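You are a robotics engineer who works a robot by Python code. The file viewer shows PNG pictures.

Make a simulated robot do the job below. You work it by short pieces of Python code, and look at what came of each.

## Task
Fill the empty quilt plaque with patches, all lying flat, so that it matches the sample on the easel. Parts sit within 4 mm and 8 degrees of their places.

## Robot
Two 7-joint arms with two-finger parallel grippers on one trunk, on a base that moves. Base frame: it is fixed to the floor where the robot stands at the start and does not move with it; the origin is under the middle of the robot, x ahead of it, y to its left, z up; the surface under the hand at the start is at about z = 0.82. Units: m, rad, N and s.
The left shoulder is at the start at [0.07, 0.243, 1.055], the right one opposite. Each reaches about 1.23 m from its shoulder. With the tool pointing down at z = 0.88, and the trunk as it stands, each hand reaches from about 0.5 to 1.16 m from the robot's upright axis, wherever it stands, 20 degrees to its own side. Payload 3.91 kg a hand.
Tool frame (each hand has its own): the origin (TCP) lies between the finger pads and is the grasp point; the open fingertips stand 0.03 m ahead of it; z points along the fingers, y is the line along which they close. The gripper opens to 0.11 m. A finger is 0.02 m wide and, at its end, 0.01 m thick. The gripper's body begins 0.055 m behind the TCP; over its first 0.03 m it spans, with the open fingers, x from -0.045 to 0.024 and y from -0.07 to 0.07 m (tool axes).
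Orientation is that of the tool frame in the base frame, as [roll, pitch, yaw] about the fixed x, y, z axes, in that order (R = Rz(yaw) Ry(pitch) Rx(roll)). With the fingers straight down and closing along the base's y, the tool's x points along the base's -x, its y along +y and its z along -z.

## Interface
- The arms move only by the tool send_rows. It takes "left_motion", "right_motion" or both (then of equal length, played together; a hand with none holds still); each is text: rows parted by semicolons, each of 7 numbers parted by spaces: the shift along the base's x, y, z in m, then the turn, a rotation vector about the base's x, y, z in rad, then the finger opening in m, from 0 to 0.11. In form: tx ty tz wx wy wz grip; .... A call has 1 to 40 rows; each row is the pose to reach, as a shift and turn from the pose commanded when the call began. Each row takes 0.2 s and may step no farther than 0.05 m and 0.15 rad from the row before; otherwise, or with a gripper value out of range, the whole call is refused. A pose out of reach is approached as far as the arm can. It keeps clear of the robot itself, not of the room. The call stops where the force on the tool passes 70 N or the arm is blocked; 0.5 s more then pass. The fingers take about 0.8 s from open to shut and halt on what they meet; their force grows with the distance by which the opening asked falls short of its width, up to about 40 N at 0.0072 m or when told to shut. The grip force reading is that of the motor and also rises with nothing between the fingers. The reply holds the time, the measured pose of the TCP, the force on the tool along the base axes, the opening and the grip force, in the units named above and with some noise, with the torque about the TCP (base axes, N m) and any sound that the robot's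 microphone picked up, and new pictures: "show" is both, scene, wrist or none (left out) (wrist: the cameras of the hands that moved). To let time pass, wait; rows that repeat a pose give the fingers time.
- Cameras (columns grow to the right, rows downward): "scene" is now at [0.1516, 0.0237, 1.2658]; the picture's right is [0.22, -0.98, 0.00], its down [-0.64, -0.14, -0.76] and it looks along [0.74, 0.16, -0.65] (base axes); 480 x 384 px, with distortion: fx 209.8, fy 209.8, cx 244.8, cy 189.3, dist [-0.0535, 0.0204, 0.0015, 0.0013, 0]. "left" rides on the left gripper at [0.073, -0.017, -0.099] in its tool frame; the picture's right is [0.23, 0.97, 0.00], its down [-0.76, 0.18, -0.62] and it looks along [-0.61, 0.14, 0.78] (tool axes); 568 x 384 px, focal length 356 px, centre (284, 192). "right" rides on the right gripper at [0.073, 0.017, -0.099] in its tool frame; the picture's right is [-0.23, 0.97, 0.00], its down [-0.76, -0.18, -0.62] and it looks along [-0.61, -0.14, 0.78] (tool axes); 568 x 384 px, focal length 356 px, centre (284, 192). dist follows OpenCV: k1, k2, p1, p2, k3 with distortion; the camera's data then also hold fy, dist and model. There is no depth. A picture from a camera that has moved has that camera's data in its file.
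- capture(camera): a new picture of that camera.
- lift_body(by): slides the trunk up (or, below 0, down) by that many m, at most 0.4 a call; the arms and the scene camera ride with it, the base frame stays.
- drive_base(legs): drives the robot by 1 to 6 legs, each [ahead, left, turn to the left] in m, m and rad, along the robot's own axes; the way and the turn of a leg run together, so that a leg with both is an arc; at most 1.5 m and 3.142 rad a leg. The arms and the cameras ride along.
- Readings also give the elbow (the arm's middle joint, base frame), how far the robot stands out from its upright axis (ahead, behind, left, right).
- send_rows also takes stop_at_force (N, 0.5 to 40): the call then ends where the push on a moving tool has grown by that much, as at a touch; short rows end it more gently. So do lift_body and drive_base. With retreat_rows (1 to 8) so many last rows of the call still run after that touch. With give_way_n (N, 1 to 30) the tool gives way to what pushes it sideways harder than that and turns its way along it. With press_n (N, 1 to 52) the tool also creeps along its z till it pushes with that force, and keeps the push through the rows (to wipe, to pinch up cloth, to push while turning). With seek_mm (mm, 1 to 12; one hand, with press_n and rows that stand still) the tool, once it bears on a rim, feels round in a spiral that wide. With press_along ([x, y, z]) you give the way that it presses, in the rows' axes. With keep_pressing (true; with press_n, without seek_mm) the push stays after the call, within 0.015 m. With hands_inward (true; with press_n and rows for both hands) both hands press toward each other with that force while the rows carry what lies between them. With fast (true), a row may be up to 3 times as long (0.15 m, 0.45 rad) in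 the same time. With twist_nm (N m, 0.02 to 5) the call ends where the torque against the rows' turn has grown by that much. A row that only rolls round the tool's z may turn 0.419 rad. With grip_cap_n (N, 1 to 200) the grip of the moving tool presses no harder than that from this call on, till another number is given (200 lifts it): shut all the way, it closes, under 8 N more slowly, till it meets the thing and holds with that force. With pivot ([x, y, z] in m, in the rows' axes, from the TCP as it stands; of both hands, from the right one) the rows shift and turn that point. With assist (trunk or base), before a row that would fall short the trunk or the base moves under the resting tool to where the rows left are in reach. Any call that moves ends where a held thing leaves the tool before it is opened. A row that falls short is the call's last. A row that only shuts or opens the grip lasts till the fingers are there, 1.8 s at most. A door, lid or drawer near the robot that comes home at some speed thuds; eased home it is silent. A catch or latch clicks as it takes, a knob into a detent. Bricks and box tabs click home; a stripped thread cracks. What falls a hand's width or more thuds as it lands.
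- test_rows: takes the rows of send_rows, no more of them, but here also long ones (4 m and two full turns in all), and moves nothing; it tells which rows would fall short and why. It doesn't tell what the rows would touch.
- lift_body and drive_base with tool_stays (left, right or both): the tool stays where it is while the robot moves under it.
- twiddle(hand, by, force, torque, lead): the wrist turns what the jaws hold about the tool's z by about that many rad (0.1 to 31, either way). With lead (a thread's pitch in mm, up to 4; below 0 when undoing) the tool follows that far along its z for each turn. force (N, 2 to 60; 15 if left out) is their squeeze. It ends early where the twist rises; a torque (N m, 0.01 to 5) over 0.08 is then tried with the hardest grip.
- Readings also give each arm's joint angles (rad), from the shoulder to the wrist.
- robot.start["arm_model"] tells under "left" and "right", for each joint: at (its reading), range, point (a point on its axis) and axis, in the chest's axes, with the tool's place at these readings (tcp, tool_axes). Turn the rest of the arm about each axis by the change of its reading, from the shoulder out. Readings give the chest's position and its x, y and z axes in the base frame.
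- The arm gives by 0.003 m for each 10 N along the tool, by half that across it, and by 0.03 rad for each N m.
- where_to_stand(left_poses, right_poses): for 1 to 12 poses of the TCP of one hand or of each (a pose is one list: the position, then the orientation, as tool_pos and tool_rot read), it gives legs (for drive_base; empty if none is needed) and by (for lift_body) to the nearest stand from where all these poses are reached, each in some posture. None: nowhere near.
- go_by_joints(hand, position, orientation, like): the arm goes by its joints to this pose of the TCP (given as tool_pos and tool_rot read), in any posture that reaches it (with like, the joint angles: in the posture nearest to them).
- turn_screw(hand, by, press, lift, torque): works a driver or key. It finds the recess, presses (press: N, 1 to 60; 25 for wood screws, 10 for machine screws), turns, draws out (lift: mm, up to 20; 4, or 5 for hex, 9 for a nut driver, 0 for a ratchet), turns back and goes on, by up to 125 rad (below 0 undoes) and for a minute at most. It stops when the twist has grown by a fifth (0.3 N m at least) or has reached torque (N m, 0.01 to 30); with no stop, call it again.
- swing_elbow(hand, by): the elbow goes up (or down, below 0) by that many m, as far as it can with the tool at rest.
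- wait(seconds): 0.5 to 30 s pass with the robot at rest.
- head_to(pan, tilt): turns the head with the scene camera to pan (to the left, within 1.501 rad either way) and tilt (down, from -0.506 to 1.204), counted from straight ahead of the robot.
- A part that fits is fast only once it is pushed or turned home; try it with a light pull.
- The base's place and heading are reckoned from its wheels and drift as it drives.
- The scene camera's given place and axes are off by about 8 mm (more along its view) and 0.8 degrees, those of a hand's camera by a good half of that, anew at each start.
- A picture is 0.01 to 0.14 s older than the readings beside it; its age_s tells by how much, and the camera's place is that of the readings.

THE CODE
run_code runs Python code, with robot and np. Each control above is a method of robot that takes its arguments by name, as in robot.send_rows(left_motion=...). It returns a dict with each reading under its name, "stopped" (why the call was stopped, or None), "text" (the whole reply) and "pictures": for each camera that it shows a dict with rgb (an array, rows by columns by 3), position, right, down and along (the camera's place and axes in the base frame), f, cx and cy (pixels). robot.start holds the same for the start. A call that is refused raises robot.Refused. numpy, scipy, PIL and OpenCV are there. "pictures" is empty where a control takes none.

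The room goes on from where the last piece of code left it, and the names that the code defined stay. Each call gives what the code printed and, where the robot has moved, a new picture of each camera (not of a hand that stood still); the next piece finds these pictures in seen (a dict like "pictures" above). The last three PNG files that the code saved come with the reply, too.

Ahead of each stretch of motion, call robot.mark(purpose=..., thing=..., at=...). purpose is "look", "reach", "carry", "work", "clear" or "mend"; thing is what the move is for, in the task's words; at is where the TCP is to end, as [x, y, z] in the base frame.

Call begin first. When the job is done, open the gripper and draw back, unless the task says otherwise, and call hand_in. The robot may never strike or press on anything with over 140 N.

Request:
begin()

```text
The code runs in /workdir/runs/start0.
time_s: 0.0
left_tool_pos: [0.5755, 0.4664, 1.1591]
left_tool_rot: [-3.141, -0.002, 3.141]
left_force: [0.3, -0.1, 0.9]
left_torque: [0.01, 0.02, 0.0]
left_width: 0.1098
left_gripper_force: 0.0
left_joint angles: [1.958, 1.311, -1.389, 2.018, 1.92, -2.016, 0.794]
left_elbow: [0.2291, 0.7576, 1.1251]
right_tool_pos: [0.7369, -0.0578, 1.151]
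right_tool_rot: [-3.14, -0.001, -3.142]
right_force: [0.1, 0.1, 0.2]
right_torque: [0.03, 0.03, 0.01]
right_width: 0.1101
right_gripper_force: 0.1
right_joint angles: [1.688, 0.508, -1.161, 1.705, -1.4, 2.012, -1.887]
right_elbow: [0.5504, -0.4779, 1.1257]
trunk travel left (down, up): [-0.5, 0.44]
robot x, y, heading: [0.0011, 0.0027, -0.0]
stands out: [0.796, 0.27, 0.845, 0.566]
chest position: [0.0091, 0.0031, 1.053]
chest axes: [[1.0, 0.0, -0.0087], [0.0, 1.0, -0.0028], [0.0087, 0.0028, 1.0]]
head pan, tilt: [0.22, 0.703]
at 0 s; pictures: scene, right, left
```

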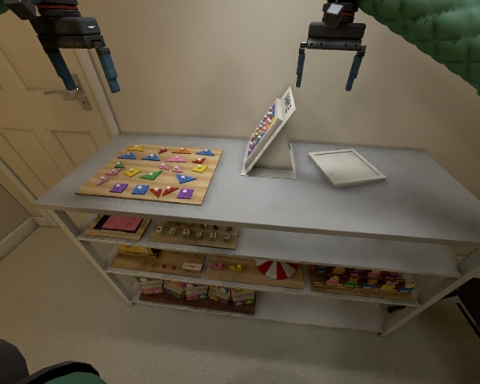

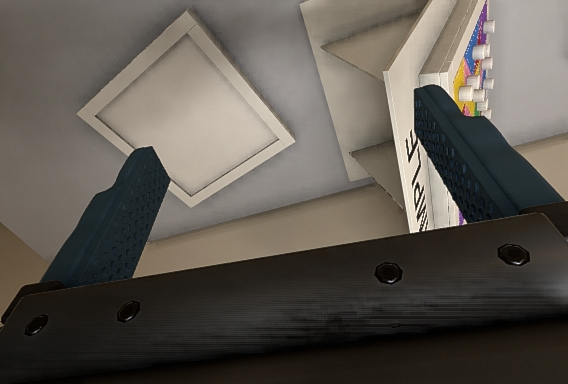

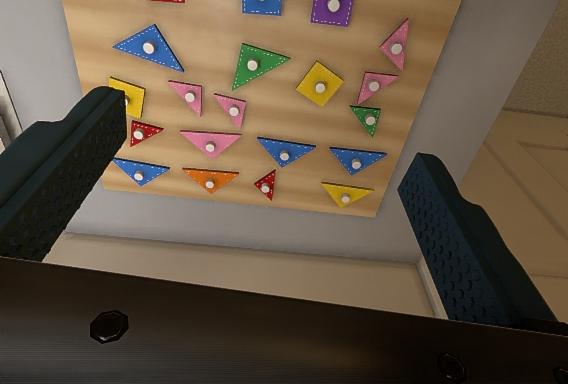

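```python
from PIL import Image
import cv2, json
st=robot.start
print(st.keys())
for k,v in st['pictures'].items():
    print(k,{a:(b if a!='rgb' else b.shape) for a,b in v.items()})
print(st['arm_model'])
def save(img,name,box=None,s=3):
    im=Image.fromarray(img)
    if box: im=im.crop(box)
    im=im.resize((int(im.width*s),int(im.height*s)),Image.BICUBIC); im.save(name)
P0=st['pictures']
save(P0['scene']['rgb'],'a.png',(60,70,420,230),4)
save(P0['left']['rgb'],'b.png',None,2.5)
save(P0['right']['rgb'],'c.png',None,2.5)
```

```text
dict_keys(['stopped', 'text', 'time_s', 'left_tool_pos', 'left_tool_rot', 'left_force', 'left_torque', 'left_width', 'left_gripper_force', 'left_joint angles', 'left_elbow', 'right_tool_pos', 'right_tool_rot', 'right_force', 'right_torque', 'right_width', 'right_gripper_force', 'right_joint angles', 'right_elbow', 'trunk travel left (down, up)', 'robot x, y, heading', 'stands out', 'chest position', 'chest axes', 'head pan, tilt', 'pictures', 'arm_model'])
scene {'position': array([0.1516, 0.0237, 1.2658]), 'right': array([ 2.179e-01, -9.760e-01,  8.000e-04]), 'down': array([-0.6378, -0.143 , -0.7568]), 'along': array([ 0.7388,  0.1644, -0.6536]), 'f': 209.8, 'cx': 244.8, 'cy': 189.3, 'fy': 209.8, 'dist': array([-0.0535,  0.0204,  0.0015,  0.0013,  0.    ]), 'model': 'radial', 'age_s': 0.096, 'rgb': (384, 480, 3)}
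right {'position': array([ 0.6657, -0.0407,  1.2494]), 'right': array([ 0.2266,  0.974 , -0.0014]), 'down': array([ 0.7627, -0.1765,  0.6222]), 'along': array([ 0.6058, -0.1422, -0.7828]), 'f': 356.2, 'cx': 284.0, 'cy': 192.0, 'age_s': 0.117, 'rgb': (384, 568, 3)}
left {'position': array([0.5039, 0.4482, 1.2567]), 'right': array([-2.284e-01,  9.736e-01,  6.000e-04]), 'down': array([0.7619, 0.1784, 0.6227]), 'along': array([ 0.6061,  0.1427, -0.7825]), 'f': 356.2, 'cx': 284.0, 'cy': 192.0, 'age_s': 0.104, 'rgb': (384, 568, 3)}
{'left': {'at': [1.95896, 1.31144, -1.38928, 2.01708, 1.91986, -2.01533, 0.79395], 'range': [[-1.15192, 2.96706], [-0.40143, 2.56563], [-2.56563, 2.56563], [0.03491, 2.51327], [-2.86234, 2.86234], [-2.00713, 2.00713], [-3.00197, 3.00197]], 'point': [[0.0608, 0.1529, 0.0017], [0.0608, 0.2396, 0.0019], [0.0992, 0.3963, 0.0185], [0.2187, 0.7527, 0.0768], [0.3395, 0.6778, 0.1585], [0.552, 0.4586, 0.3069], [0.5529, 0.4589, 0.2519]], 'axis': [[0.0, -1.0, -0.0028], [-0.3864, -0.0026, 0.9223], [-0.2365, -0.9663, -0.1018], [0.5411, -0.044, -0.8398], [-0.626, 0.6459, -0.4371], [-0.7128, -0.7012, -0.0152], [-0.0164, -0.005, 0.9999]], 'slides': [False, False, False, False, False, False, False], 'tcp': [0.5551, 0.4595, 0.1169], 'tool_axes': [[-0.9999, -0.0001, -0.0164], [-0.0002, 1.0, 0.005], [0.0164, 0.005, -0.9999]]}, 'right': {'at': [1.68791, 0.50841, -1.16082, 1.70519, -1.39888, 2.01184, -1.88583], 'range': [[-1.15192, 2.96706], [-0.40143, 2.56563], [-2.56563, 2.56563], [0.03491, 2.51327], [-2.86234, 2.86234], [-2.00713, 2.00713], [-3.00197, 3.00197]], 'point': [[0.0608, -0.1588, 0.0008], [0.0608, -0.2454, 0.0006], [0.2014, -0.3244, 0.0182], [0.5441, -0.4791, 0.076], [0.6216, -0.356, 0.1517], [0.7143, -0.0648, 0.2994], [0.7152, -0.0645, 0.2444]], 'axis': [[0.0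, -1.0, -0.0028], [0.1255, 0.0028, -0.9921], [0.8666, -0.487, 0.1082], [-0.3075, -0.3506, 0.8846], [0.2732, 0.8579, 0.4351], [-0.9506, 0.31, -0.0143], [0.0164, 0.0043, -0.9999]], 'slides': [False, False, False, False, False, False, False], 'tcp': [0.7174, -0.064, 0.1094], 'tool_axes': [[-0.9999, 0.0001, -0.0164], [0.0, 1.0, 0.0043], [0.0164, 0.0043, -0.9999]]}}
at 0 s; pictures: a.png, b.png, c.png
```

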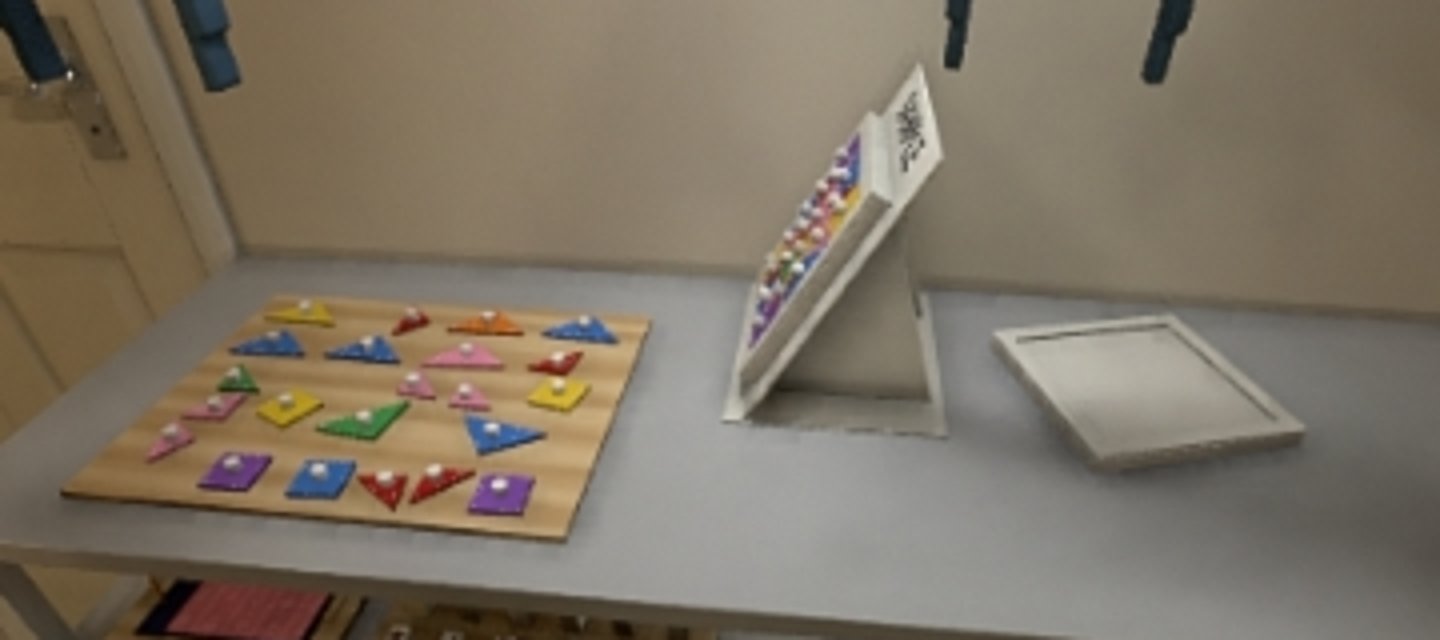

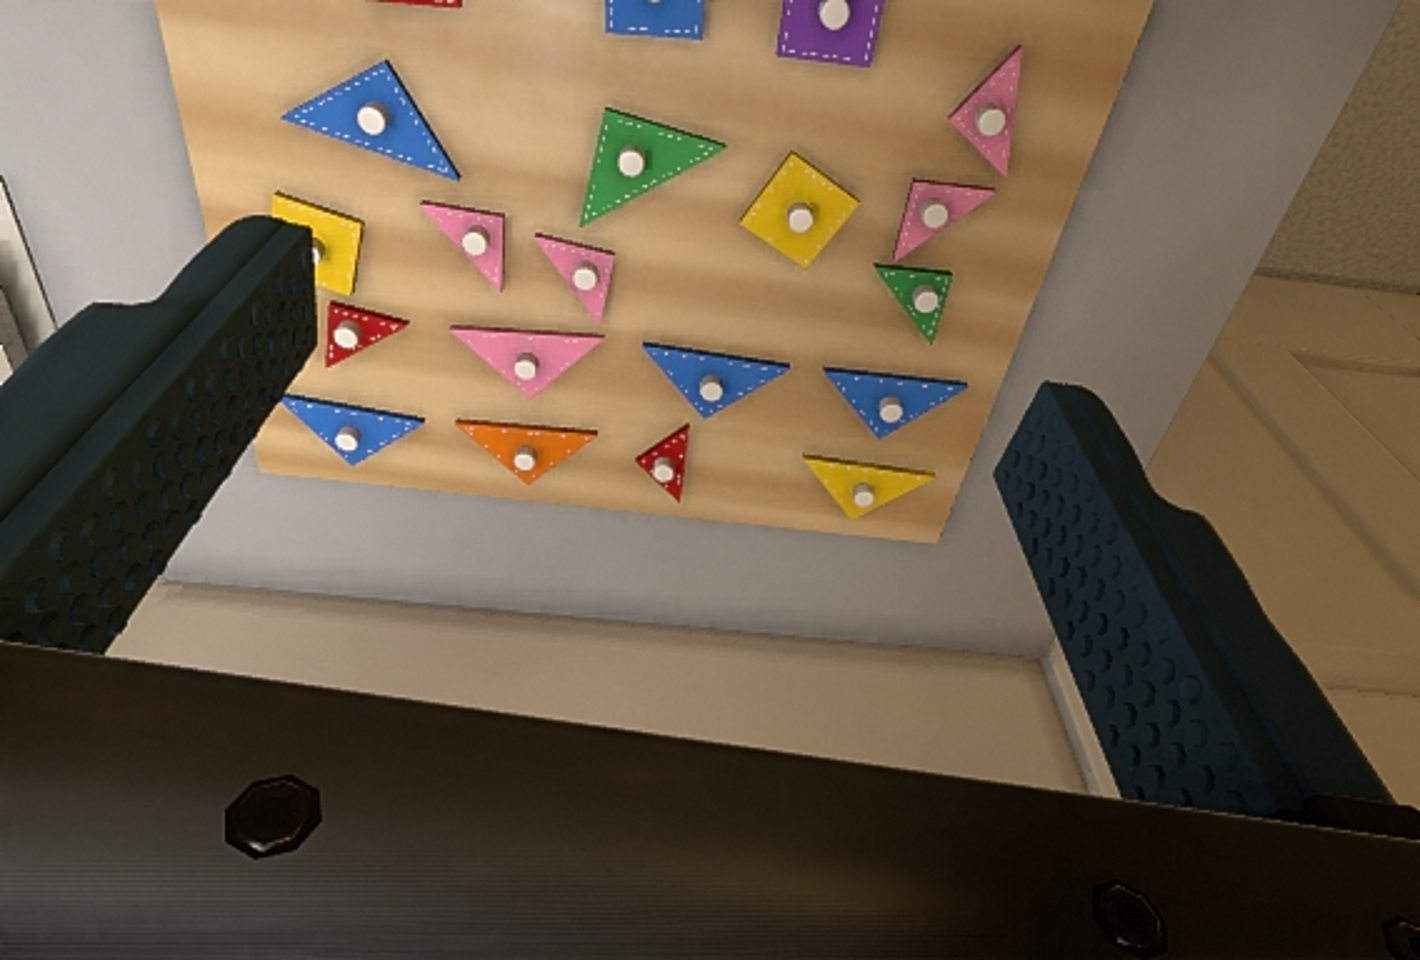

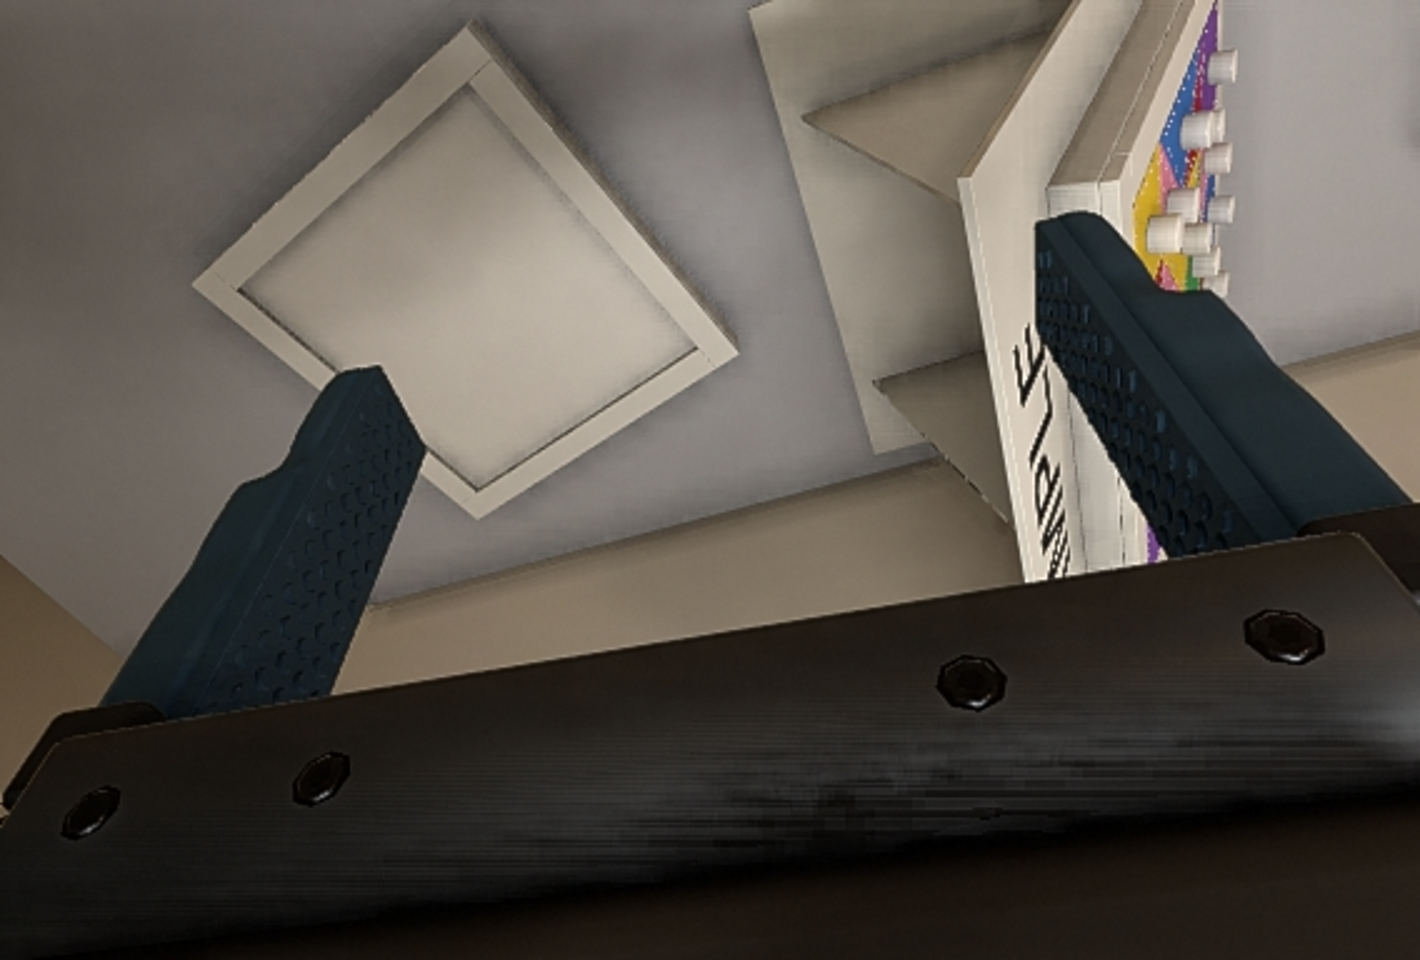

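```python
from scipy.spatial.transform import Rotation as Rot
np.set_printoptions(precision=4,suppress=True,linewidth=160)
def ray(p,uv):
    uv=np.atleast_2d(np.array(uv,float))
    if 'dist' in p and p.get('dist') is not None:
        K=np.array([[p['f'],0,p['cx']],[0,p.get('fy',p['f']),p['cy']],[0,0,1]])
        n=cv2.undistortPoints(uv.reshape(-1,1,2),K,np.array(p['dist'])).reshape(-1,2)
    else:
        n=(uv-[p['cx'],p['cy']])/p['f']
    d=n[:,:1]*p['right']+n[:,1:]*p['down']+p['along']
    return d/np.linalg.norm(d,axis=1,keepdims=True)
def onz(p,uv,z):
    d=ray(p,uv); t=(z-p['position'][2])/d[:,2]
    return p['position']+d*t[:,None]
def proj(p,X):
    X=np.atleast_2d(X)-p['position']
    c=np.stack([X@p['right'],X@p['down'],X@p['along']],1)
    n=c[:,:2]/c[:,2:]
    if 'dist' in p and p.get('dist') is not None:
        k1,k2,p1,p2,k3=p['dist']; x,y=n.T; r2=x*x+y*y; rad=1+k1*r2+k2*r2**2+k3*r2**3
        n=np.stack([x*rad+2*p1*x*y+p2*(r2+2*x*x),y*rad+p1*(r2+2*y*y)+2*p2*x*y],1)
    return n*p['f']+[p['cx'],p['cy']]
def tri(lst):
    A=np.zeros((3,3));b=np.zeros(3)
    for p,uv in lst:
        d=ray(p,uv)[0];M=np.eye(3)-np.outer(d,d);A+=M;b+=M@p['position']
    X=np.linalg.solve(A,b)
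    return X,[float(np.linalg.norm(proj(p,X)[0]-uv)) for p,uv in lst]
S,L,R=P0['scene'],P0['left'],P0['right']
sc=lambda x,y:(60+x/4-.5,70+y/4-.5)
h=lambda x,y:(x/2.5-.5,y/2.5-.5)
print('plaque')
for a,b in [((1095,457),(470,20)),((1305,428),(193,285)),((1172,315),(478,518)),((993,331),(738,352))]:
    print(tri([(S,sc(*a)),(R,h(*b))]))
print('board')
for a,b in [((653,318),(260,472)),((272,295),(938,542)),((490,430),(372,118)),((363,416),(631,161)),((172,430),(990,120)),((232,462),(833,12))]:
    print(tri([(S,sc(*a)),(L,h(*b))]))
print(onz(S,[sc(62,492),sc(566,538),sc(653,318),sc(272,295)],0.825))
print('easel')
for a,b in [((946,436),(750,10)),((928,293),(873,452)),((943,157),(962,178)),((892,203),(1050,185))]:
    print(tri([(S,sc(*a)),(R,h(*b))]))
print(onz(S,[sc(724,420),sc(946,436),sc(928,293),sc(752,285)],0.822))
print(onz(S,[(37,203),(120,134),(422,148),(470,238)],0.82))
```

```text
plaque
(array([ 0.7211, -0.1489,  0.8426]), [2.469424352547788, 7.189658466729751])
(array([ 0.7988, -0.3264,  0.8469]), [2.169281247650112, 5.5108198508189705])
(array([ 0.9698, -0.2464,  0.8487]), [2.0976348729209224, 5.22679897331254])
(array([ 0.8999, -0.0715,  0.843 ]), [2.6037263902482772, 7.517349276494596])
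board
(array([0.8677, 0.2698, 0.842 ]), [2.31154972551618, 6.643787725952345])
(array([0.8251, 0.6772, 0.8451]), [3.0017799633462596, 8.090280175032415])
(array([0.6442, 0.3375, 0.8536]), [2.9339937771582414, 8.802197839920991])
(array([0.6371, 0.4499, 0.8539]), [2.853748869691055, 8.429407687809896])
(array([0.5863, 0.601 , 0.8494]), [2.79755128227543, 8.313063438343278])
(array([0.5601, 0.52  , 0.8513]), [3.117721765316254, 9.535798819300846])
[[0.5144 0.6711 0.825 ]
 [0.5559 0.2474 0.825 ]
 [0.8798 0.2798 0.825 ]
 [0.8412 0.7096 0.825 ]]
easel
(array([ 0.7482, -0.034 ,  0.8209]), [2.728898998750564, 8.53941219963996])
(array([ 0.9975, -0.0077,  0.8232]), [2.676282738614971, 7.841730848486507])
(array([0.7462, 0.0053, 1.0579]), [3.2387065688913186, 17.097197838940627])
(array([0.7737, 0.0377, 1.0099]), [2.873198880452109, 13.58002521746142])
[[ 0.7279  0.1675  0.822 ]
 [ 0.7477 -0.0247  0.822 ]
 [ 1.0034  0.0036  0.822 ]
 [ 0.9781  0.1956  0.822 ]]
[[ 0.4505  0.7574  0.82  ]
 [ 0.9235  0.8143  0.82  ]
 [ 1.0972 -0.5605  0.82  ]
 [ 0.5951 -0.4847  0.82  ]]
at 0 s; pictures: none, as the robot has not moved
```

```python
def sides(X): return np.linalg.norm(X-np.roll(X,-1,0),axis=1)
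for nm,c in dict(ysq=[(792,153),(859,202),(806,267),(740,221)],gbig=[(607,110),(725,146),(580,227)],bbig=[(386,62),(459,180),(282,118)],psm=[(421,203),(504,215),(502,291)],pbig=[(451,327),(603,338),(530,397)]).items():
    X=onz(L,[h(*a) for a in c],0.832);print(nm,X.mean(0),sides(X))
X=onz(R,[h(*a) for a in [(470,20),(193,285),(478,518),(738,352)]],0.835);print(X,sides(X))
X=onz(R,[h(*a) for a in [(470,83),(237,289),(477,491),(698,348)]],0.835);print(X,sides(X))
r=robot.test_rows(right_motion="0 0.1 0 0 0 0 0.11; -0.1 0.3 -0.25 0 0 -1.0 0.11")
print(r['text'])
pi=np.pi
print(robot.where_to_stand(right_poses=[[0.8,0.64,0.87,pi,0,pi],[0.56,0.33,0.87,pi,0,pi],[0.94,-0.24,0.87,pi,0,pi],[0.6,0.1,0.95,pi,0,pi]])['text'])
save(S['rgb'],'a.png',None,2.5)
```

```text
ysq [0.6584 0.5291 0.832 ] [0.0414 0.0414 0.0421 0.0409]
gbig [0.6529 0.447  0.832 ] [0.0565 0.0818 0.0584]
bbig [0.6617 0.327  0.832 ] [0.0575 0.0816 0.0584]
psm [0.7079 0.3756 0.832 ] [0.0401 0.0415 0.0572]
pbig [0.7695 0.4079 0.832 ] [0.0812 0.0582 0.0577]
[[ 0.7217 -0.1587  0.835 ]
 [ 0.8036 -0.3429  0.835 ]
 [ 0.9822 -0.2623  0.835 ]
 [ 0.9039 -0.0821  0.835 ]] [0.2015 0.1959 0.1964 0.1976]
[[ 0.7451 -0.1685  0.835 ]
 [ 0.8106 -0.3223  0.835 ]
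 [ 0.962  -0.2546  0.835 ]
 [ 0.8967 -0.1023  0.835 ]] [0.1672 0.1658 0.1657 0.1654]
every row is in reach
legs: [[0.15, 0.3, 0.0]]
by: -0.1
at 0 s; pictures: scene, a.png
```

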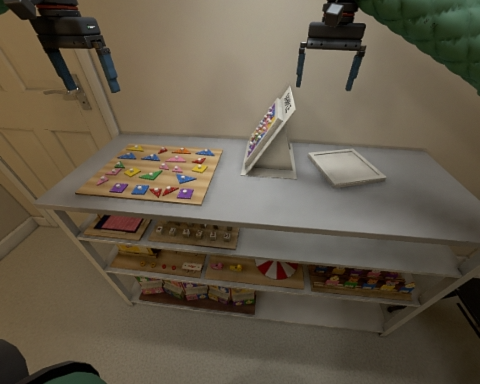

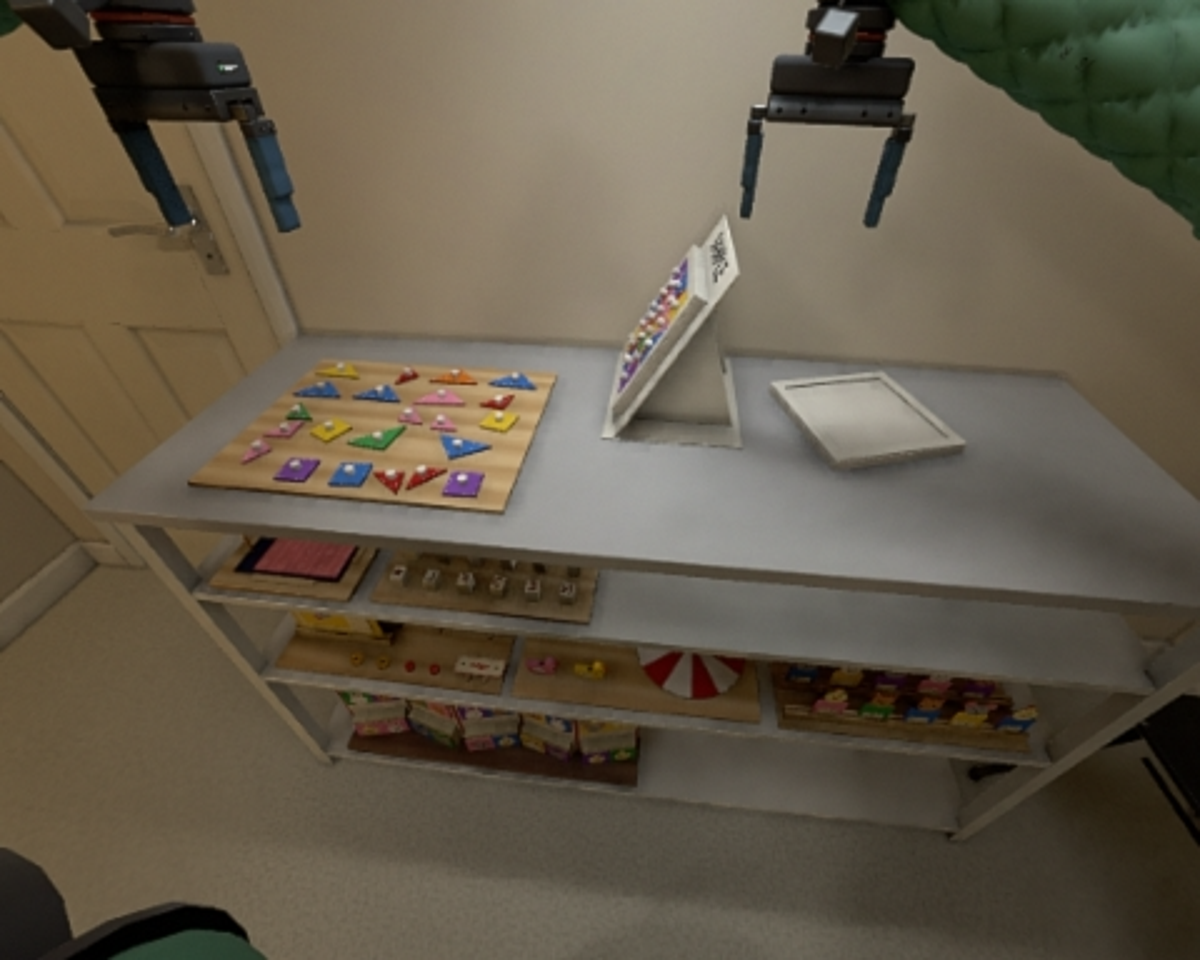

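```python
from scipy.optimize import least_squares
AM=st['arm_model']['right']
def fk(q,cp,cR=np.eye(3)):
    T=np.eye(4);pts=[]
    for i in range(7):
        p=np.array(AM['point'][i]);a=np.array(AM['axis'][i]);a=a/np.linalg.norm(a)
        pts.append((T@np.r_[p,1])[:3])
        Rr=Rot.from_rotvec(a*(q[i]-AM['at'][i])).as_matrix();Ti=np.eye(4);Ti[:3,:3]=Rr;Ti[:3,3]=p-Rr@p;T=T@Ti
    tcp=(T@np.r_[AM['tcp'],1])[:3];Rt=T[:3,:3]@np.array(AM['tool_axes']).T
    return cp+cR@tcp,cR@Rt,cp+np.array(pts)@cR.T
def Rdown(yaw): return Rot.from_euler('z',yaw).as_matrix()@np.diag([-1.,1,-1])
print(fk(st['right_joint angles'],np.array(st['chest position']),np.array(st['chest axes']).T))
def ik(p,Rt,cp,ez,q0=None):
    q0=np.array(AM['at']) if q0 is None else q0
    def f(q):
        a,b,pts=fk(q,cp); return np.r_[a-p,0.3*Rot.from_matrix(b@Rt.T).as_rotvec(),0.1*(pts[3][2]-cp[2]-ez)]
    s=least_squares(f,q0);return s.x,s.cost
# easel: top edge and front slope as points
EP=np.array([np.array([0.746,0.003,1.06])*(1-t)+np.array([0.995,0.03,1.06])*t for t in np.linspace(0,1,12)]+[np.array([0.746,0.003,1.06])*(1-t)+np.array([0.73,0.165,0.83])*t for t in np.linspace(0,1,12)])
def segd(a,b,Ps):
    t=np.clip((Ps-a)@(b-a)/((b-a)@(b-a)),0,1);return np.linalg.norm(Ps-a-t[:,None]*(b-a),axis=1).min()
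for bx,by,bz in [(0.06,0.33,0.15),(0.06,0.38,0.2),(0.1,0.4,0.2)]:
  print(bx,by,bz)
  cp=np.array([0.009+bx,0.003+by,1.053+bz])
  for p in [(0.8,0.64,0.87),(0.83,0.33,0.87),(0.72,0.31,0.87),(0.58,0.31,0.87),(0.56,0.52,0.87),(0.6,0.1,0.95),(0.885,-0.125,0.87),(0.94,-0.245,0.87)]:
    o=[]
    for ez in (0.05,-0.1):
        q,c=ik(np.array(p),Rdown(-1.5),cp,ez);pts=fk(q,cp)[2]
        o.append(f"{np.round(q,2)} c{c:.0e} d{segd(pts[3],pts[5],EP):.3f}")
    print(p,*o)
print(onz(S,[(0,262),(38,226),(133,305),(381,335)],0))
```

```text
(array([ 0.7276, -0.0604,  1.1563]), array([[-1.    , -0.0009,  0.0086],
       [-0.0009,  1.    ,  0.0009],
       [-0.0086,  0.0009, -1.    ]]), array([[ 0.0699, -0.1557,  1.0537],
       [ 0.0699, -0.2423,  1.0538],
       [ 0.2107, -0.3212,  1.0704],
       [ 0.554 , -0.4756,  1.1257],
       [ 0.6321, -0.3522,  1.2003],
       [ 0.726 , -0.0606,  1.3463],
       [ 0.7265, -0.0605,  1.2913]]))
0.06 0.33 0.15
(0.8, 0.64, 0.87) [ 1.69 -0.15 -2.04  1.27 -1.29  1.15 -0.31] c7e-17 d0.290 [ 1.38 -0.07 -1.61  1.27 -1.74  1.5  -0.29] c1e-21 d0.177
(0.83, 0.33, 0.87) [ 1.69  0.4  -2.02  1.67 -1.48  1.17 -0.42] c2e-20 d0.141 [ 1.36  0.47 -1.57  1.67 -1.76  1.5  -0.43] c2e-31 d0.068
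(0.72, 0.31, 0.87) [ 1.7   0.5  -2.02  1.95 -1.6   1.18 -0.21] c5e-20 d0.146 [ 1.35  0.57 -1.61  1.95 -1.79  1.5  -0.25] c5e-30 d0.105
(0.58, 0.31, 0.87) [ 1.7   0.52 -2.04  2.24 -1.73  1.19  0.08] c2e-16 d0.188 [ 1.35  0.6  -1.68  2.24 -1.84  1.5   0.01] c6e-24 d0.165
(0.56, 0.52, 0.87) [ 1.68  0.09 -1.96  2.   -1.62  1.18  0.25] c1e-28 d0.219 [ 1.38  0.17 -1.7   2.   -1.8   1.5   0.2 ] c1e-21 d0.101
(0.6, 0.1, 0.95) [ 1.77  1.03 -1.96  2.34 -1.64  1.35 -0.34] c5e-21 d0.191 [ 1.19  1.05 -1.31  2.34 -1.74  1.66 -0.38] c4e-21 d0.188
(0.885, -0.125, 0.87) [ 1.77  0.94 -2.15  1.54 -1.43  1.16 -1.1 ] c2e-17 d0.143 [ 1.23  1.   -1.36  1.54 -1.75  1.5  -1.11] c5e-26 d0.143
(0.94, -0.245, 0.87) [ 1.77  0.9  -2.23  1.25 -1.28  1.15 -1.4 ] c1e-18 d0.268 [ 1.23  0.97 -1.31  1.25 -1.74  1.5  -1.38] c3e-29 d0.268
0.06 0.38 0.2
(0.8, 0.64, 0.87) [ 1.69 -0.1  -2.14  1.35 -1.28  1.04 -0.31] c7e-28 d0.339 [ 1.38  0.01 -1.71  1.35 -1.71  1.39 -0.28] c4e-22 d0.206
(0.83, 0.33, 0.87) [ 1.7   0.43 -2.14  1.68 -1.49  1.06 -0.46] c4e-31 d0.176 [ 1.36  0.54 -1.66  1.68 -1.77  1.4  -0.48] c4e-28 d0.098
(0.72, 0.31, 0.87) [ 1.71  0.54 -2.14  1.95 -1.64  1.07 -0.25] c3e-30 d0.175 [ 1.35  0.65 -1.7   1.95 -1.83  1.4  -0.3 ] c3e-27 d0.128
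(0.58, 0.31, 0.87) [ 1.71  0.57 -2.19  2.24 -1.82  1.08  0.06] c6e-24 d0.215 [ 1.35  0.7  -1.78  2.24 -1.92  1.41 -0.05] c2e-23 d0.189
(0.56, 0.52, 0.87) [ 1.69  0.14 -2.09  2.04 -1.69  1.07  0.26] c1e-21 d0.271 [ 1.39  0.25 -1.81  2.04 -1.85  1.4   0.19] c5e-22 d0.136
(0.6, 0.1, 0.95) [ 1.82  1.1  -2.14  2.32 -1.72  1.25 -0.43] c1e-16 d0.193 [ 1.13  1.15 -1.35  2.32 -1.82  1.56 -0.49] c9e-31 d0.192
(0.885, -0.125, 0.87) [ 1.78  0.92 -2.29  1.47 -1.36  1.05 -1.2 ] c4e-17 d0.143 [ 1.22  1.02 -1.44  1.47 -1.73  1.4  -1.19] c2e-26 d0.143
(0.94, -0.245, 0.87) [ 1.77  0.85 -2.42  1.14 -1.1   1.03 -1.55] c4e-23 d0.264 [ 1.24  0.97 -1.42  1.14 -1.69  1.39 -1.48] c3e-24 d0.266
0.1 0.4 0.2
(0.8, 0.64, 0.87) [ 1.69 -0.04 -2.11  1.48 -1.37  1.05 -0.2 ] c3e-29 d0.323 [ 1.39  0.07 -1.72  1.48 -1.73  1.4  -0.2 ] c1e-23 d0.185
(0.83, 0.33, 0.87) [ 1.7   0.5  -2.14  1.79 -1.55  1.06 -0.39] c6e-31 d0.170 [ 1.35  0.6  -1.67  1.79 -1.79  1.4  -0.43] c7e-28 d0.086
(0.72, 0.31, 0.87) [ 1.71  0.59 -2.16  2.05 -1.7   1.07 -0.19] c3e-29 d0.167 [ 1.34  0.71 -1.71  2.05 -1.85  1.4  -0.26] c1e-26 d0.117
(0.58, 0.31, 0.87) [ 1.72  0.6  -2.22  2.33 -1.88  1.09  0.12] c5e-21 d0.204 [ 1.34  0.74 -1.81  2.33 -1.96  1.41 -0.  ] c3e-20 d0.175
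(0.56, 0.52, 0.87) [ 1.69  0.15 -2.1   2.14 -1.75  1.08  0.36] c2e-18 d0.267 [ 1.39  0.27 -1.84  2.14 -1.88  1.41  0.27] c3e-18 d0.116
(0.6, 0.1, 0.95) [ 1.87  1.17 -2.21  2.4  -1.75  1.25 -0.43] c1e-28 d0.193 [ 1.03  1.23 -1.27  2.4  -1.84  1.56 -0.5 ] c4e-21 d0.192
(0.885, -0.125, 0.87) [ 1.8   1.01 -2.3   1.56 -1.42  1.05 -1.18] c4e-19 d0.143 [ 1.17  1.1  -1.4   1.56 -1.75  1.4  -1.19] c2e-19 d0.143
(0.94, -0.245, 0.87) [ 1.79  0.95 -2.39  1.24 -1.2   1.04 -1.51] c3e-22 d0.266 [ 1.2   1.06 -1.38  1.24 -1.7   1.39 -1.46] c1e-23 d0.267
[[ 0.49    1.7983  0.    ]
 [ 0.7937  1.8463  0.    ]
 [ 0.4552  0.747   0.    ]
 [ 0.6069 -0.6009  0.    ]]
at 0 s; pictures: none, as the robot has not moved
```

```python
robot.mark(purpose="reach",thing="patches and plaque (take the working stand)",at=[0.80,0.30,1.35])
r=robot.lift_body(by=0.2);print(r['text'])
r=robot.drive_base(legs=[[0.06,0.36,0.0]]);print(r['text'])
```

```text
time_s: 3.0
left_tool_pos: [0.5755, 0.4664, 1.3568]
left_tool_rot: [-3.139, -0.002, 3.141]
left_force: [0.0, 0.3, -0.1]
left_torque: [0.03, 0.03, 0.01]
left_width: 0.1098
left_gripper_force: 0.2
left_joint angles: [1.957, 1.314, -1.388, 2.021, 1.922, -2.016, 0.796]
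left_elbow: [0.2262, 0.7554, 1.3268]
right_tool_pos: [0.7388, -0.0571, 1.3495]
right_tool_rot: [-3.14, -0.003, -3.142]
right_force: [0.3, 0.2, 0.8]
right_torque: [-0.01, -0.02, 0.02]
right_width: 0.1101
right_gripper_force: 0.0
right_joint angles: [1.686, 0.51, -1.161, 1.709, -1.398, 2.012, -1.883]
right_elbow: [0.556, -0.4734, 1.3245]
trunk travel left (down, up): [-0.7, 0.24]
robot x, y, heading: [0.0011, 0.0027, -0.0]
stands out: [0.797, 0.27, 0.846, 0.565]
chest position: [0.0121, 0.0038, 1.2539]
chest axes: [[1.0, 0.0, -0.0089], [0.0, 1.0, -0.0029], [0.0089, 0.0029, 1.0]]
head pan, tilt: [0.22, 0.703]
time_s: 6.4
left_tool_pos: [0.6364, 0.8265, 1.3565]
left_tool_rot: [-3.137, -0.002, 3.141]
left_force: [-0.2, -0.8, -0.3]
left_torque: [-0.04, -0.02, 0.04]
left_width: 0.1098
left_gripper_force: 0.0
left_joint angles: [1.957, 1.314, -1.386, 2.019, 1.922, -2.016, 0.796]
left_elbow: [0.2915, 1.1136, 1.326]
right_tool_pos: [0.7987, 0.3025, 1.3506]
right_tool_rot: [-3.138, -0.001, 3.14]
right_force: [-0.8, 1.0, -0.5]
right_torque: [-0.02, 0.03, 0.01]
right_width: 0.1101
right_gripper_force: 0.0
right_joint angles: [1.688, 0.51, -1.161, 1.709, -1.398, 2.014, -1.883]
right_elbow: [0.6163, -0.1183, 1.3268]
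trunk travel left (down, up): [-0.7, 0.24]
robot x, y, heading: [0.0609, 0.3585, -0.006]
stands out: [0.796, 0.27, 0.847, 0.564]
chest position: [0.0725, 0.3625, 1.2545]
chest axes: [[1.0, -0.0009, -0.0088], [0.0009, 1.0, -0.0037], [0.0088, 0.0037, 1.0]]
head pan, tilt: [0.22, 0.703]
at 6 s; pictures: scene, right, left
```

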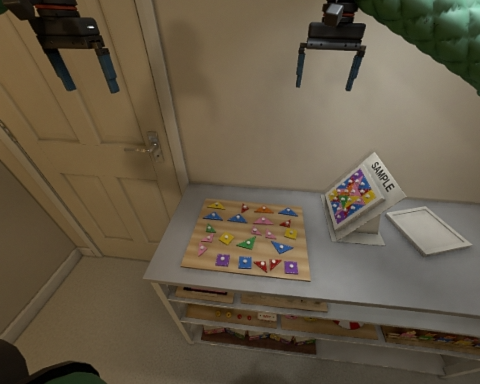

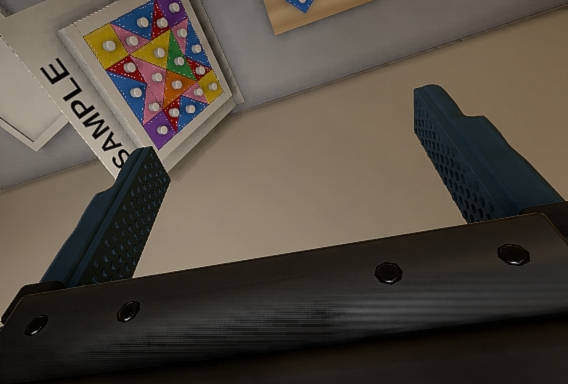

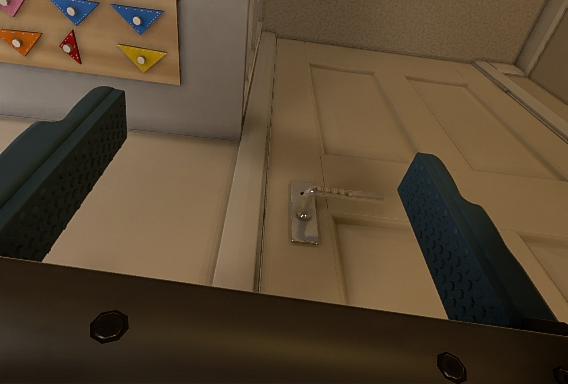

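```python
def cap(cam,n=4):
    ps=[];rs=[]
    for i in range(n):
        r=robot.capture(camera=cam);ps.append(r['pictures'][cam]);rs.append(r)
    p=dict(ps[0]);p['rgb']=np.clip(np.mean([q['rgb'].astype(float) for q in ps],0)+.5,0,255).astype(np.uint8)
    for k in('position','right','down','along'):p[k]=np.mean([q[k] for q in ps],0)
    p['sd']=np.std([q['position'] for q in ps],0);p['rs']=rs
    return p
R1=cap('right',6);S1=cap('scene',6);L1=cap('left',3)
print(R1['rs'][0]['text'],R1['rs'][0].keys());print(R1['position'],R1['sd'])
print([r['pictures']['right']['position'] for r in R1['rs']])
save(R1['rgb'],'a.png',(40,0,260,190),6)
save(S1['rgb'],'b.png',(170,140,480,290),4.5)
```

```text
taken dict_keys(['stopped', 'text', 'taken', 'pictures'])
[0.7261 0.3187 1.4495] [0. 0. 0.]
[array([0.7261, 0.3187, 1.4495]), array([0.7261, 0.3187, 1.4495]), array([0.7261, 0.3187, 1.4495]), array([0.7261, 0.3187, 1.4495]), array([0.7261, 0.3187, 1.4495]), array([0.7261, 0.3187, 1.4495])]
at 6 s; pictures: a.png, b.png
```

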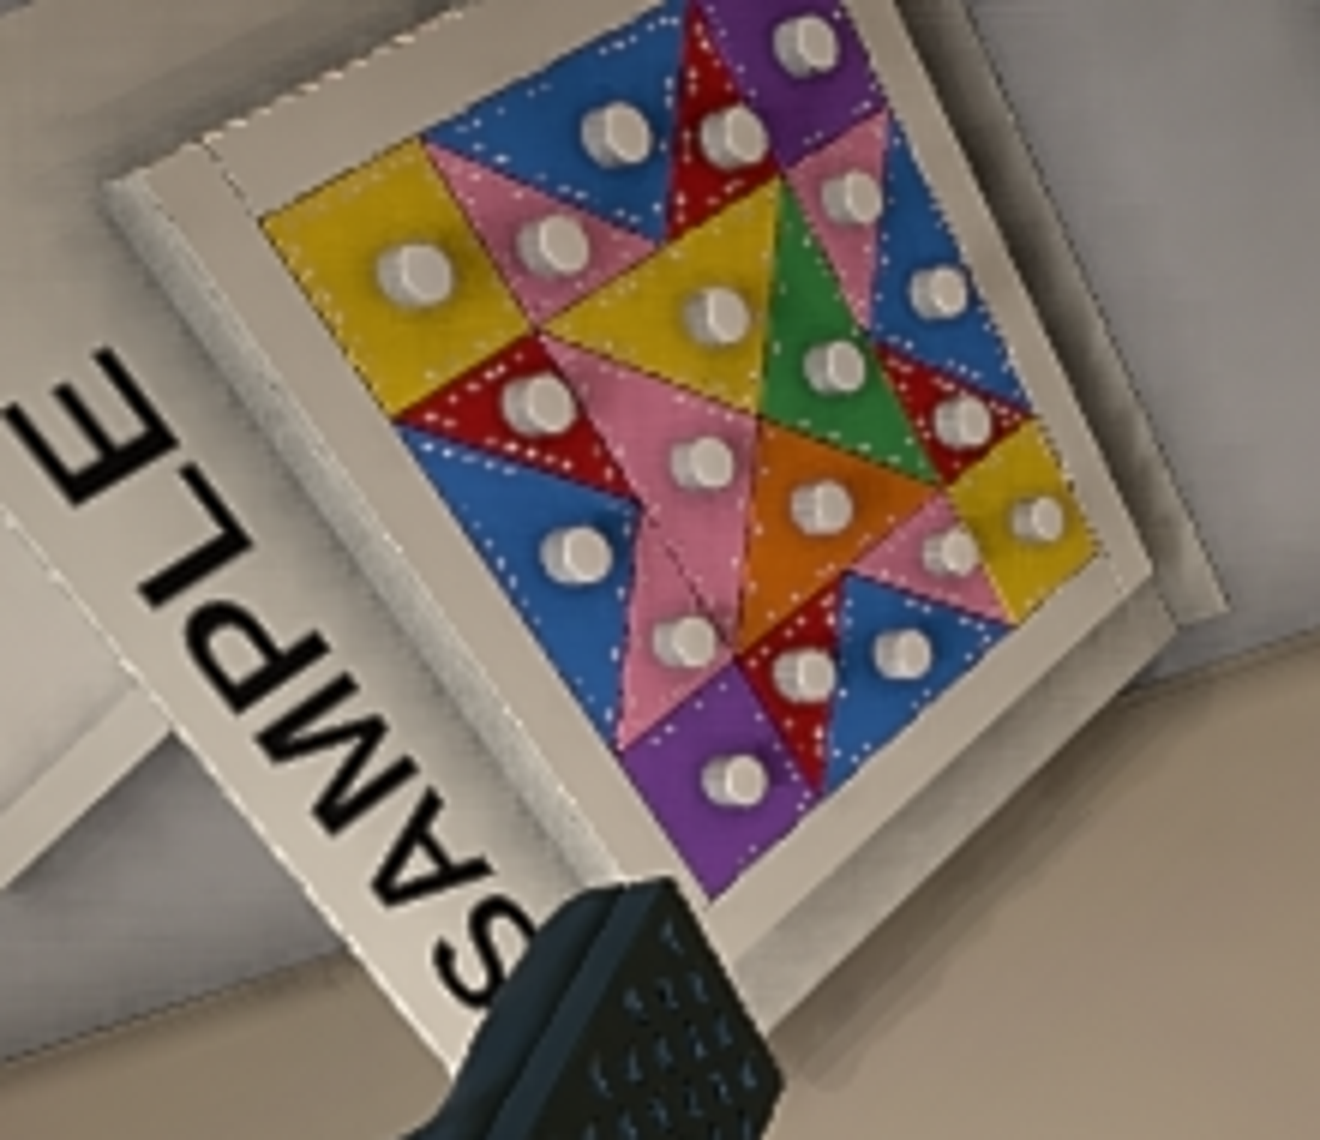

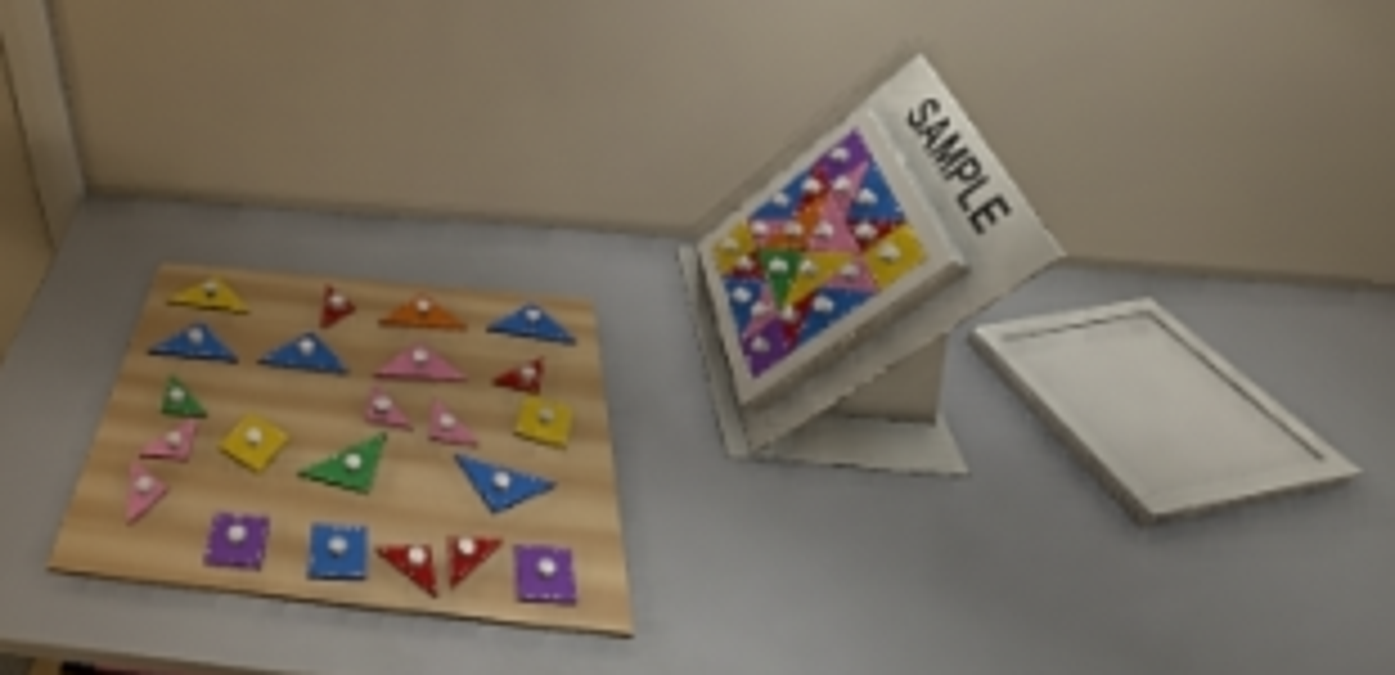

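```python
g=lambda x,y:(40+x/6-.5,y/6-.5)
# sample grid coords: u to the right, v upward, 0..4
pts={(0,4):(712,902),(4,4):(260,220),(0,0):(1103,548),(3,0):(887,108),(2,2):(757,418),(3,3):(535,332),(1,1):(945,490),(1,3):(735,657),(3,1):(782,175)}
src=np.array([g(*v) for v in pts.values()]);dst=np.array([(100+k[0]*180,900-k[1]*180) for k in pts],float)
H,_=cv2.findHomography(src,dst)
Image.fromarray(cv2.warpPerspective(R1['rgb'],H,(920,1000),flags=cv2.INTER_CUBIC)).save('a.png')
# easel pose from this view
obj=np.array([(k[0]*0.0412,k[1]*0.0412,0) for k in pts]);K=np.array([[356.2,0,284],[0,356.2,192],[0,0,1]])
ok,rv,tv=cv2.solvePnP(obj,src,K,None);Rc=np.stack([R1['right'],R1['down'],R1['along']],1)
Rs=Rc@cv2.Rodrigues(rv)[0];ts=Rc@tv.ravel()+R1['position'];print(Rs,ts,ts+Rs@[.1648,.1648,0],ts+Rs@[0,.1648,0])
```

```text
[[-0.9944  0.0593 -0.0881]
 [-0.1059 -0.4951  0.8624]
 [ 0.0075  0.8668  0.4986]] [0.9403 0.159  0.8649] [0.7862 0.0599 1.009 ] [0.9501 0.0774 1.0078]
at 6 s; pictures: a.png
```

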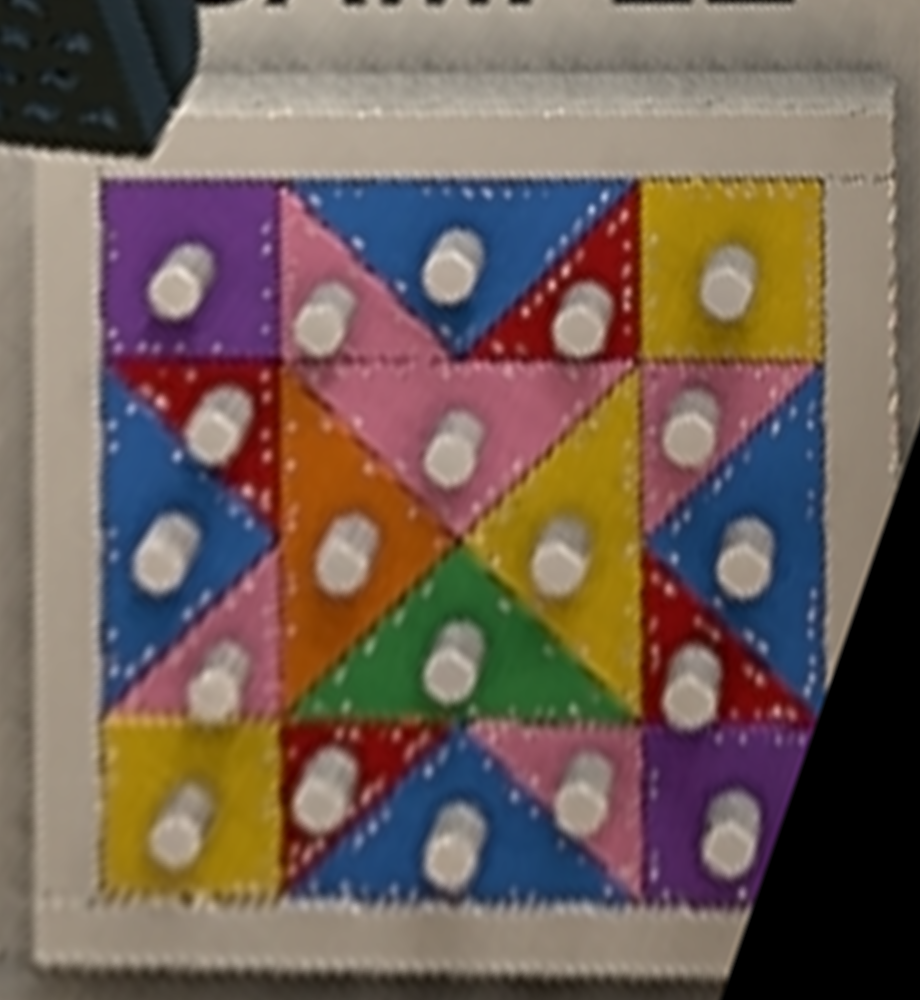

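```python
def pose(r):
    return np.array(r['right_tool_pos'],float),Rot.from_euler('xyz',r['right_tool_rot']).as_matrix()
def yawof(Rt): return np.arctan2(-Rt[1,0],-Rt[0,0])
class St: pass
Z=St(); Z.r=r; Z.grip=0.11; Z.yaw=0.0; Z.log=[]; Z.views=[]
def smooth_poly(W,rad):
    W=[np.array(w,float) for w in W];out=[W[0]]
    for i in range(1,len(W)-1):
        a,b,c=W[i-1],W[i],W[i+1];ra=rad[i-1] if hasattr(rad,'__len__') else rad
        la,lc=np.linalg.norm(b-a),np.linalg.norm(c-b)
        p0=b+(a-b)/la*min(ra,la*(1 if i==1 else .5)*0.999);p2=b+(c-b)/lc*min(ra,lc*(1 if i==len(W)-2 else .5)*0.999)
        for t in np.linspace(0,1,40): out.append((1-t)**2*p0+2*t*(1-t)*b+t*t*p2)
    out.append(W[-1]);out=np.array(out)
    s=np.r_[0,np.cumsum(np.linalg.norm(np.diff(out,axis=0),axis=1))]
    ss=np.linspace(0,s[-1],800)
    return np.stack([np.interp(ss,s,out[:,k]) for k in range(3)],1),ss
def plan(W,yaw,grip=None,rad=0.1,turn=(0,0),gwin=(0,0),vmax=0.046,wmax=0.135,ramp=3,tilt=None):
    """poses along a rounded path from the present pose; turn/gwin: metres at both ends without turning / grip change"""
    p0,R0=pose(Z.r);y0=Z.yaw+((yawof(R0)-Z.yaw+pi)%(2*pi)-pi)
    C,s=smooth_poly([p0]+list(W),rad);Ltot=max(s[-1],1e-6)
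    def win(w):
        t=np.clip((s-w[0])/max(Ltot-w[0]-w[1],1e-6),0,1);return t
    t=win(turn); t=0.6*t+0.4*(3*t*t-2*t**3) if (turn[0] or turn[1]) else t
    Y=y0+(yaw-y0)*t
    G=Z.grip+((Z.grip if grip is None else grip)-Z.grip)*win(gwin)
    c=np.r_[0,np.cumsum(np.maximum(np.diff(s)/vmax,np.abs(np.diff(Y))/wmax)+1e-9)]
    n=max(1,int(np.ceil(c[-1])))
    while True:
        k=np.arange(n);v=np.minimum(1,np.minimum((k+1)/(ramp+.5),(n-k)/(ramp+1.0)))
        if v.sum()>=c[-1]:break
        n+=1
    cc=np.cumsum(v)/v.sum()*c[-1]
    E=R0@Rdown(y0).T   # present tilt error, taken out along the way
    ev=Rot.from_matrix(E).as_rotvec()
    out=[]
    for x in cc:
        f=x/c[-1];yy=np.interp(x,c,Y)
        out.append((np.array([np.interp(x,c,C[:,k]) for k in range(3)]),Rot.from_rotvec(ev*(1-f)).as_matrix()@Rdown(yy),np.interp(x,c,G),yy))
    return out
def rows_of(ps):
    p0,R0=pose(Z.r)
    return "; ".join(" ".join(f"{x:.5f}" for x in np.r_[p-p0,Rot.from_matrix(Rt@R0.T).as_rotvec(),g_]) for p,Rt,g_,y in ps)
def send(ps,tag='',**kw):
    r=robot.send_rows(right_motion=rows_of(ps),**kw)
    Z.r=r;Z.grip=float(ps[-1][2]);Z.yaw=ps[-1][3];Z.log.append((tag,ps[-1],r))
    p,Rt=pose(r)
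    print(tag,f"n={len(ps)} t={r['time_s']} stop={r['stopped']} pos={p} err_mm={(p-ps[-1][0])*1e3} roterr={Rot.from_matrix(Rt@ps[-1][1].T).as_rotvec()} F={r['right_force']} w={r['right_width']} gf={r['right_gripper_force']}\n   q={r['right_joint angles']} elbow={r['right_elbow']} chest={r['chest position']}")
    return r
def view(tag,n=4):
    p=cap('right',n);p['tool']=pose(Z.r);p['tag']=tag;p['w']=Z.r['right_width'];del p['rs'];Z.views.append(p);return p
R1['tool']=pose(r);R1['tag']='R1'
ps=plan([(0.66,0.44,1.15)],np.radians(-12),grip=0.11)
print(robot.test_rows(right_motion=rows_of(ps))['text'])
robot.mark(purpose="reach",thing="purple square patch",at=[0.56,0.52,0.865])
r=send(ps,'in1');print(r['text'])
V=view('in1');save(V['rgb'],'a.png',None,2.5)
```

```text
every row is in reach
in1 n=9 t=9.2 stop=None pos=[0.6592 0.4353 1.1519] err_mm=[-0.8 -4.7  1.9] roterr=[0.0046 0.0041 0.0008] F=[0.6, 0.8, 0.1] w=0.1101 gf=0.0
   q=[1.726, 0.417, -1.546, 2.032, -1.412, 1.58, -1.318] elbow=[0.6349, -0.072, 1.334] chest=[0.0714, 0.3633, 1.2525]
time_s: 9.2
left_tool_pos: [0.6382, 0.8241, 1.3571]
left_tool_rot: [-3.139, -0.002, 3.141]
left_force: [-0.1, -0.6, 0.1]
left_torque: [0.02, 0.01, -0.02]
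left_width: 0.1098
left_gripper_force: 0.1
left_joint angles: [1.958, 1.311, -1.386, 2.018, 1.923, -2.018, 0.798]
left_elbow: [0.2904, 1.1124, 1.3243]
right_tool_pos: [0.6592, 0.4353, 1.1519]
right_tool_rot: [3.138, -0.005, 2.933]
right_force: [0.6, 0.8, 0.1]
right_torque: [0.01, -0.05, 0.01]
right_width: 0.1101
right_gripper_force: 0.0
right_joint angles: [1.726, 0.417, -1.546, 2.032, -1.412, 1.58, -1.318]
right_elbow: [0.6349, -0.072, 1.334]
right joints allow a turn about the tool's z of: [5.061, -1.571]
trunk travel left (down, up): [-0.7, 0.24]
robot x, y, heading: [0.0608, 0.3583, -0.006]
stands out: [0.678, 0.27, 0.847, 0.494]
chest position: [0.0714, 0.3633, 1.2525]
chest axes: [[1.0, -0.0012, -0.0084], [0.0012, 1.0, -0.0035], [0.0085, 0.0035, 1.0]]
head pan, tilt: [0.22, 0.703]
at 9 s; pictures: scene, right, a.png
```

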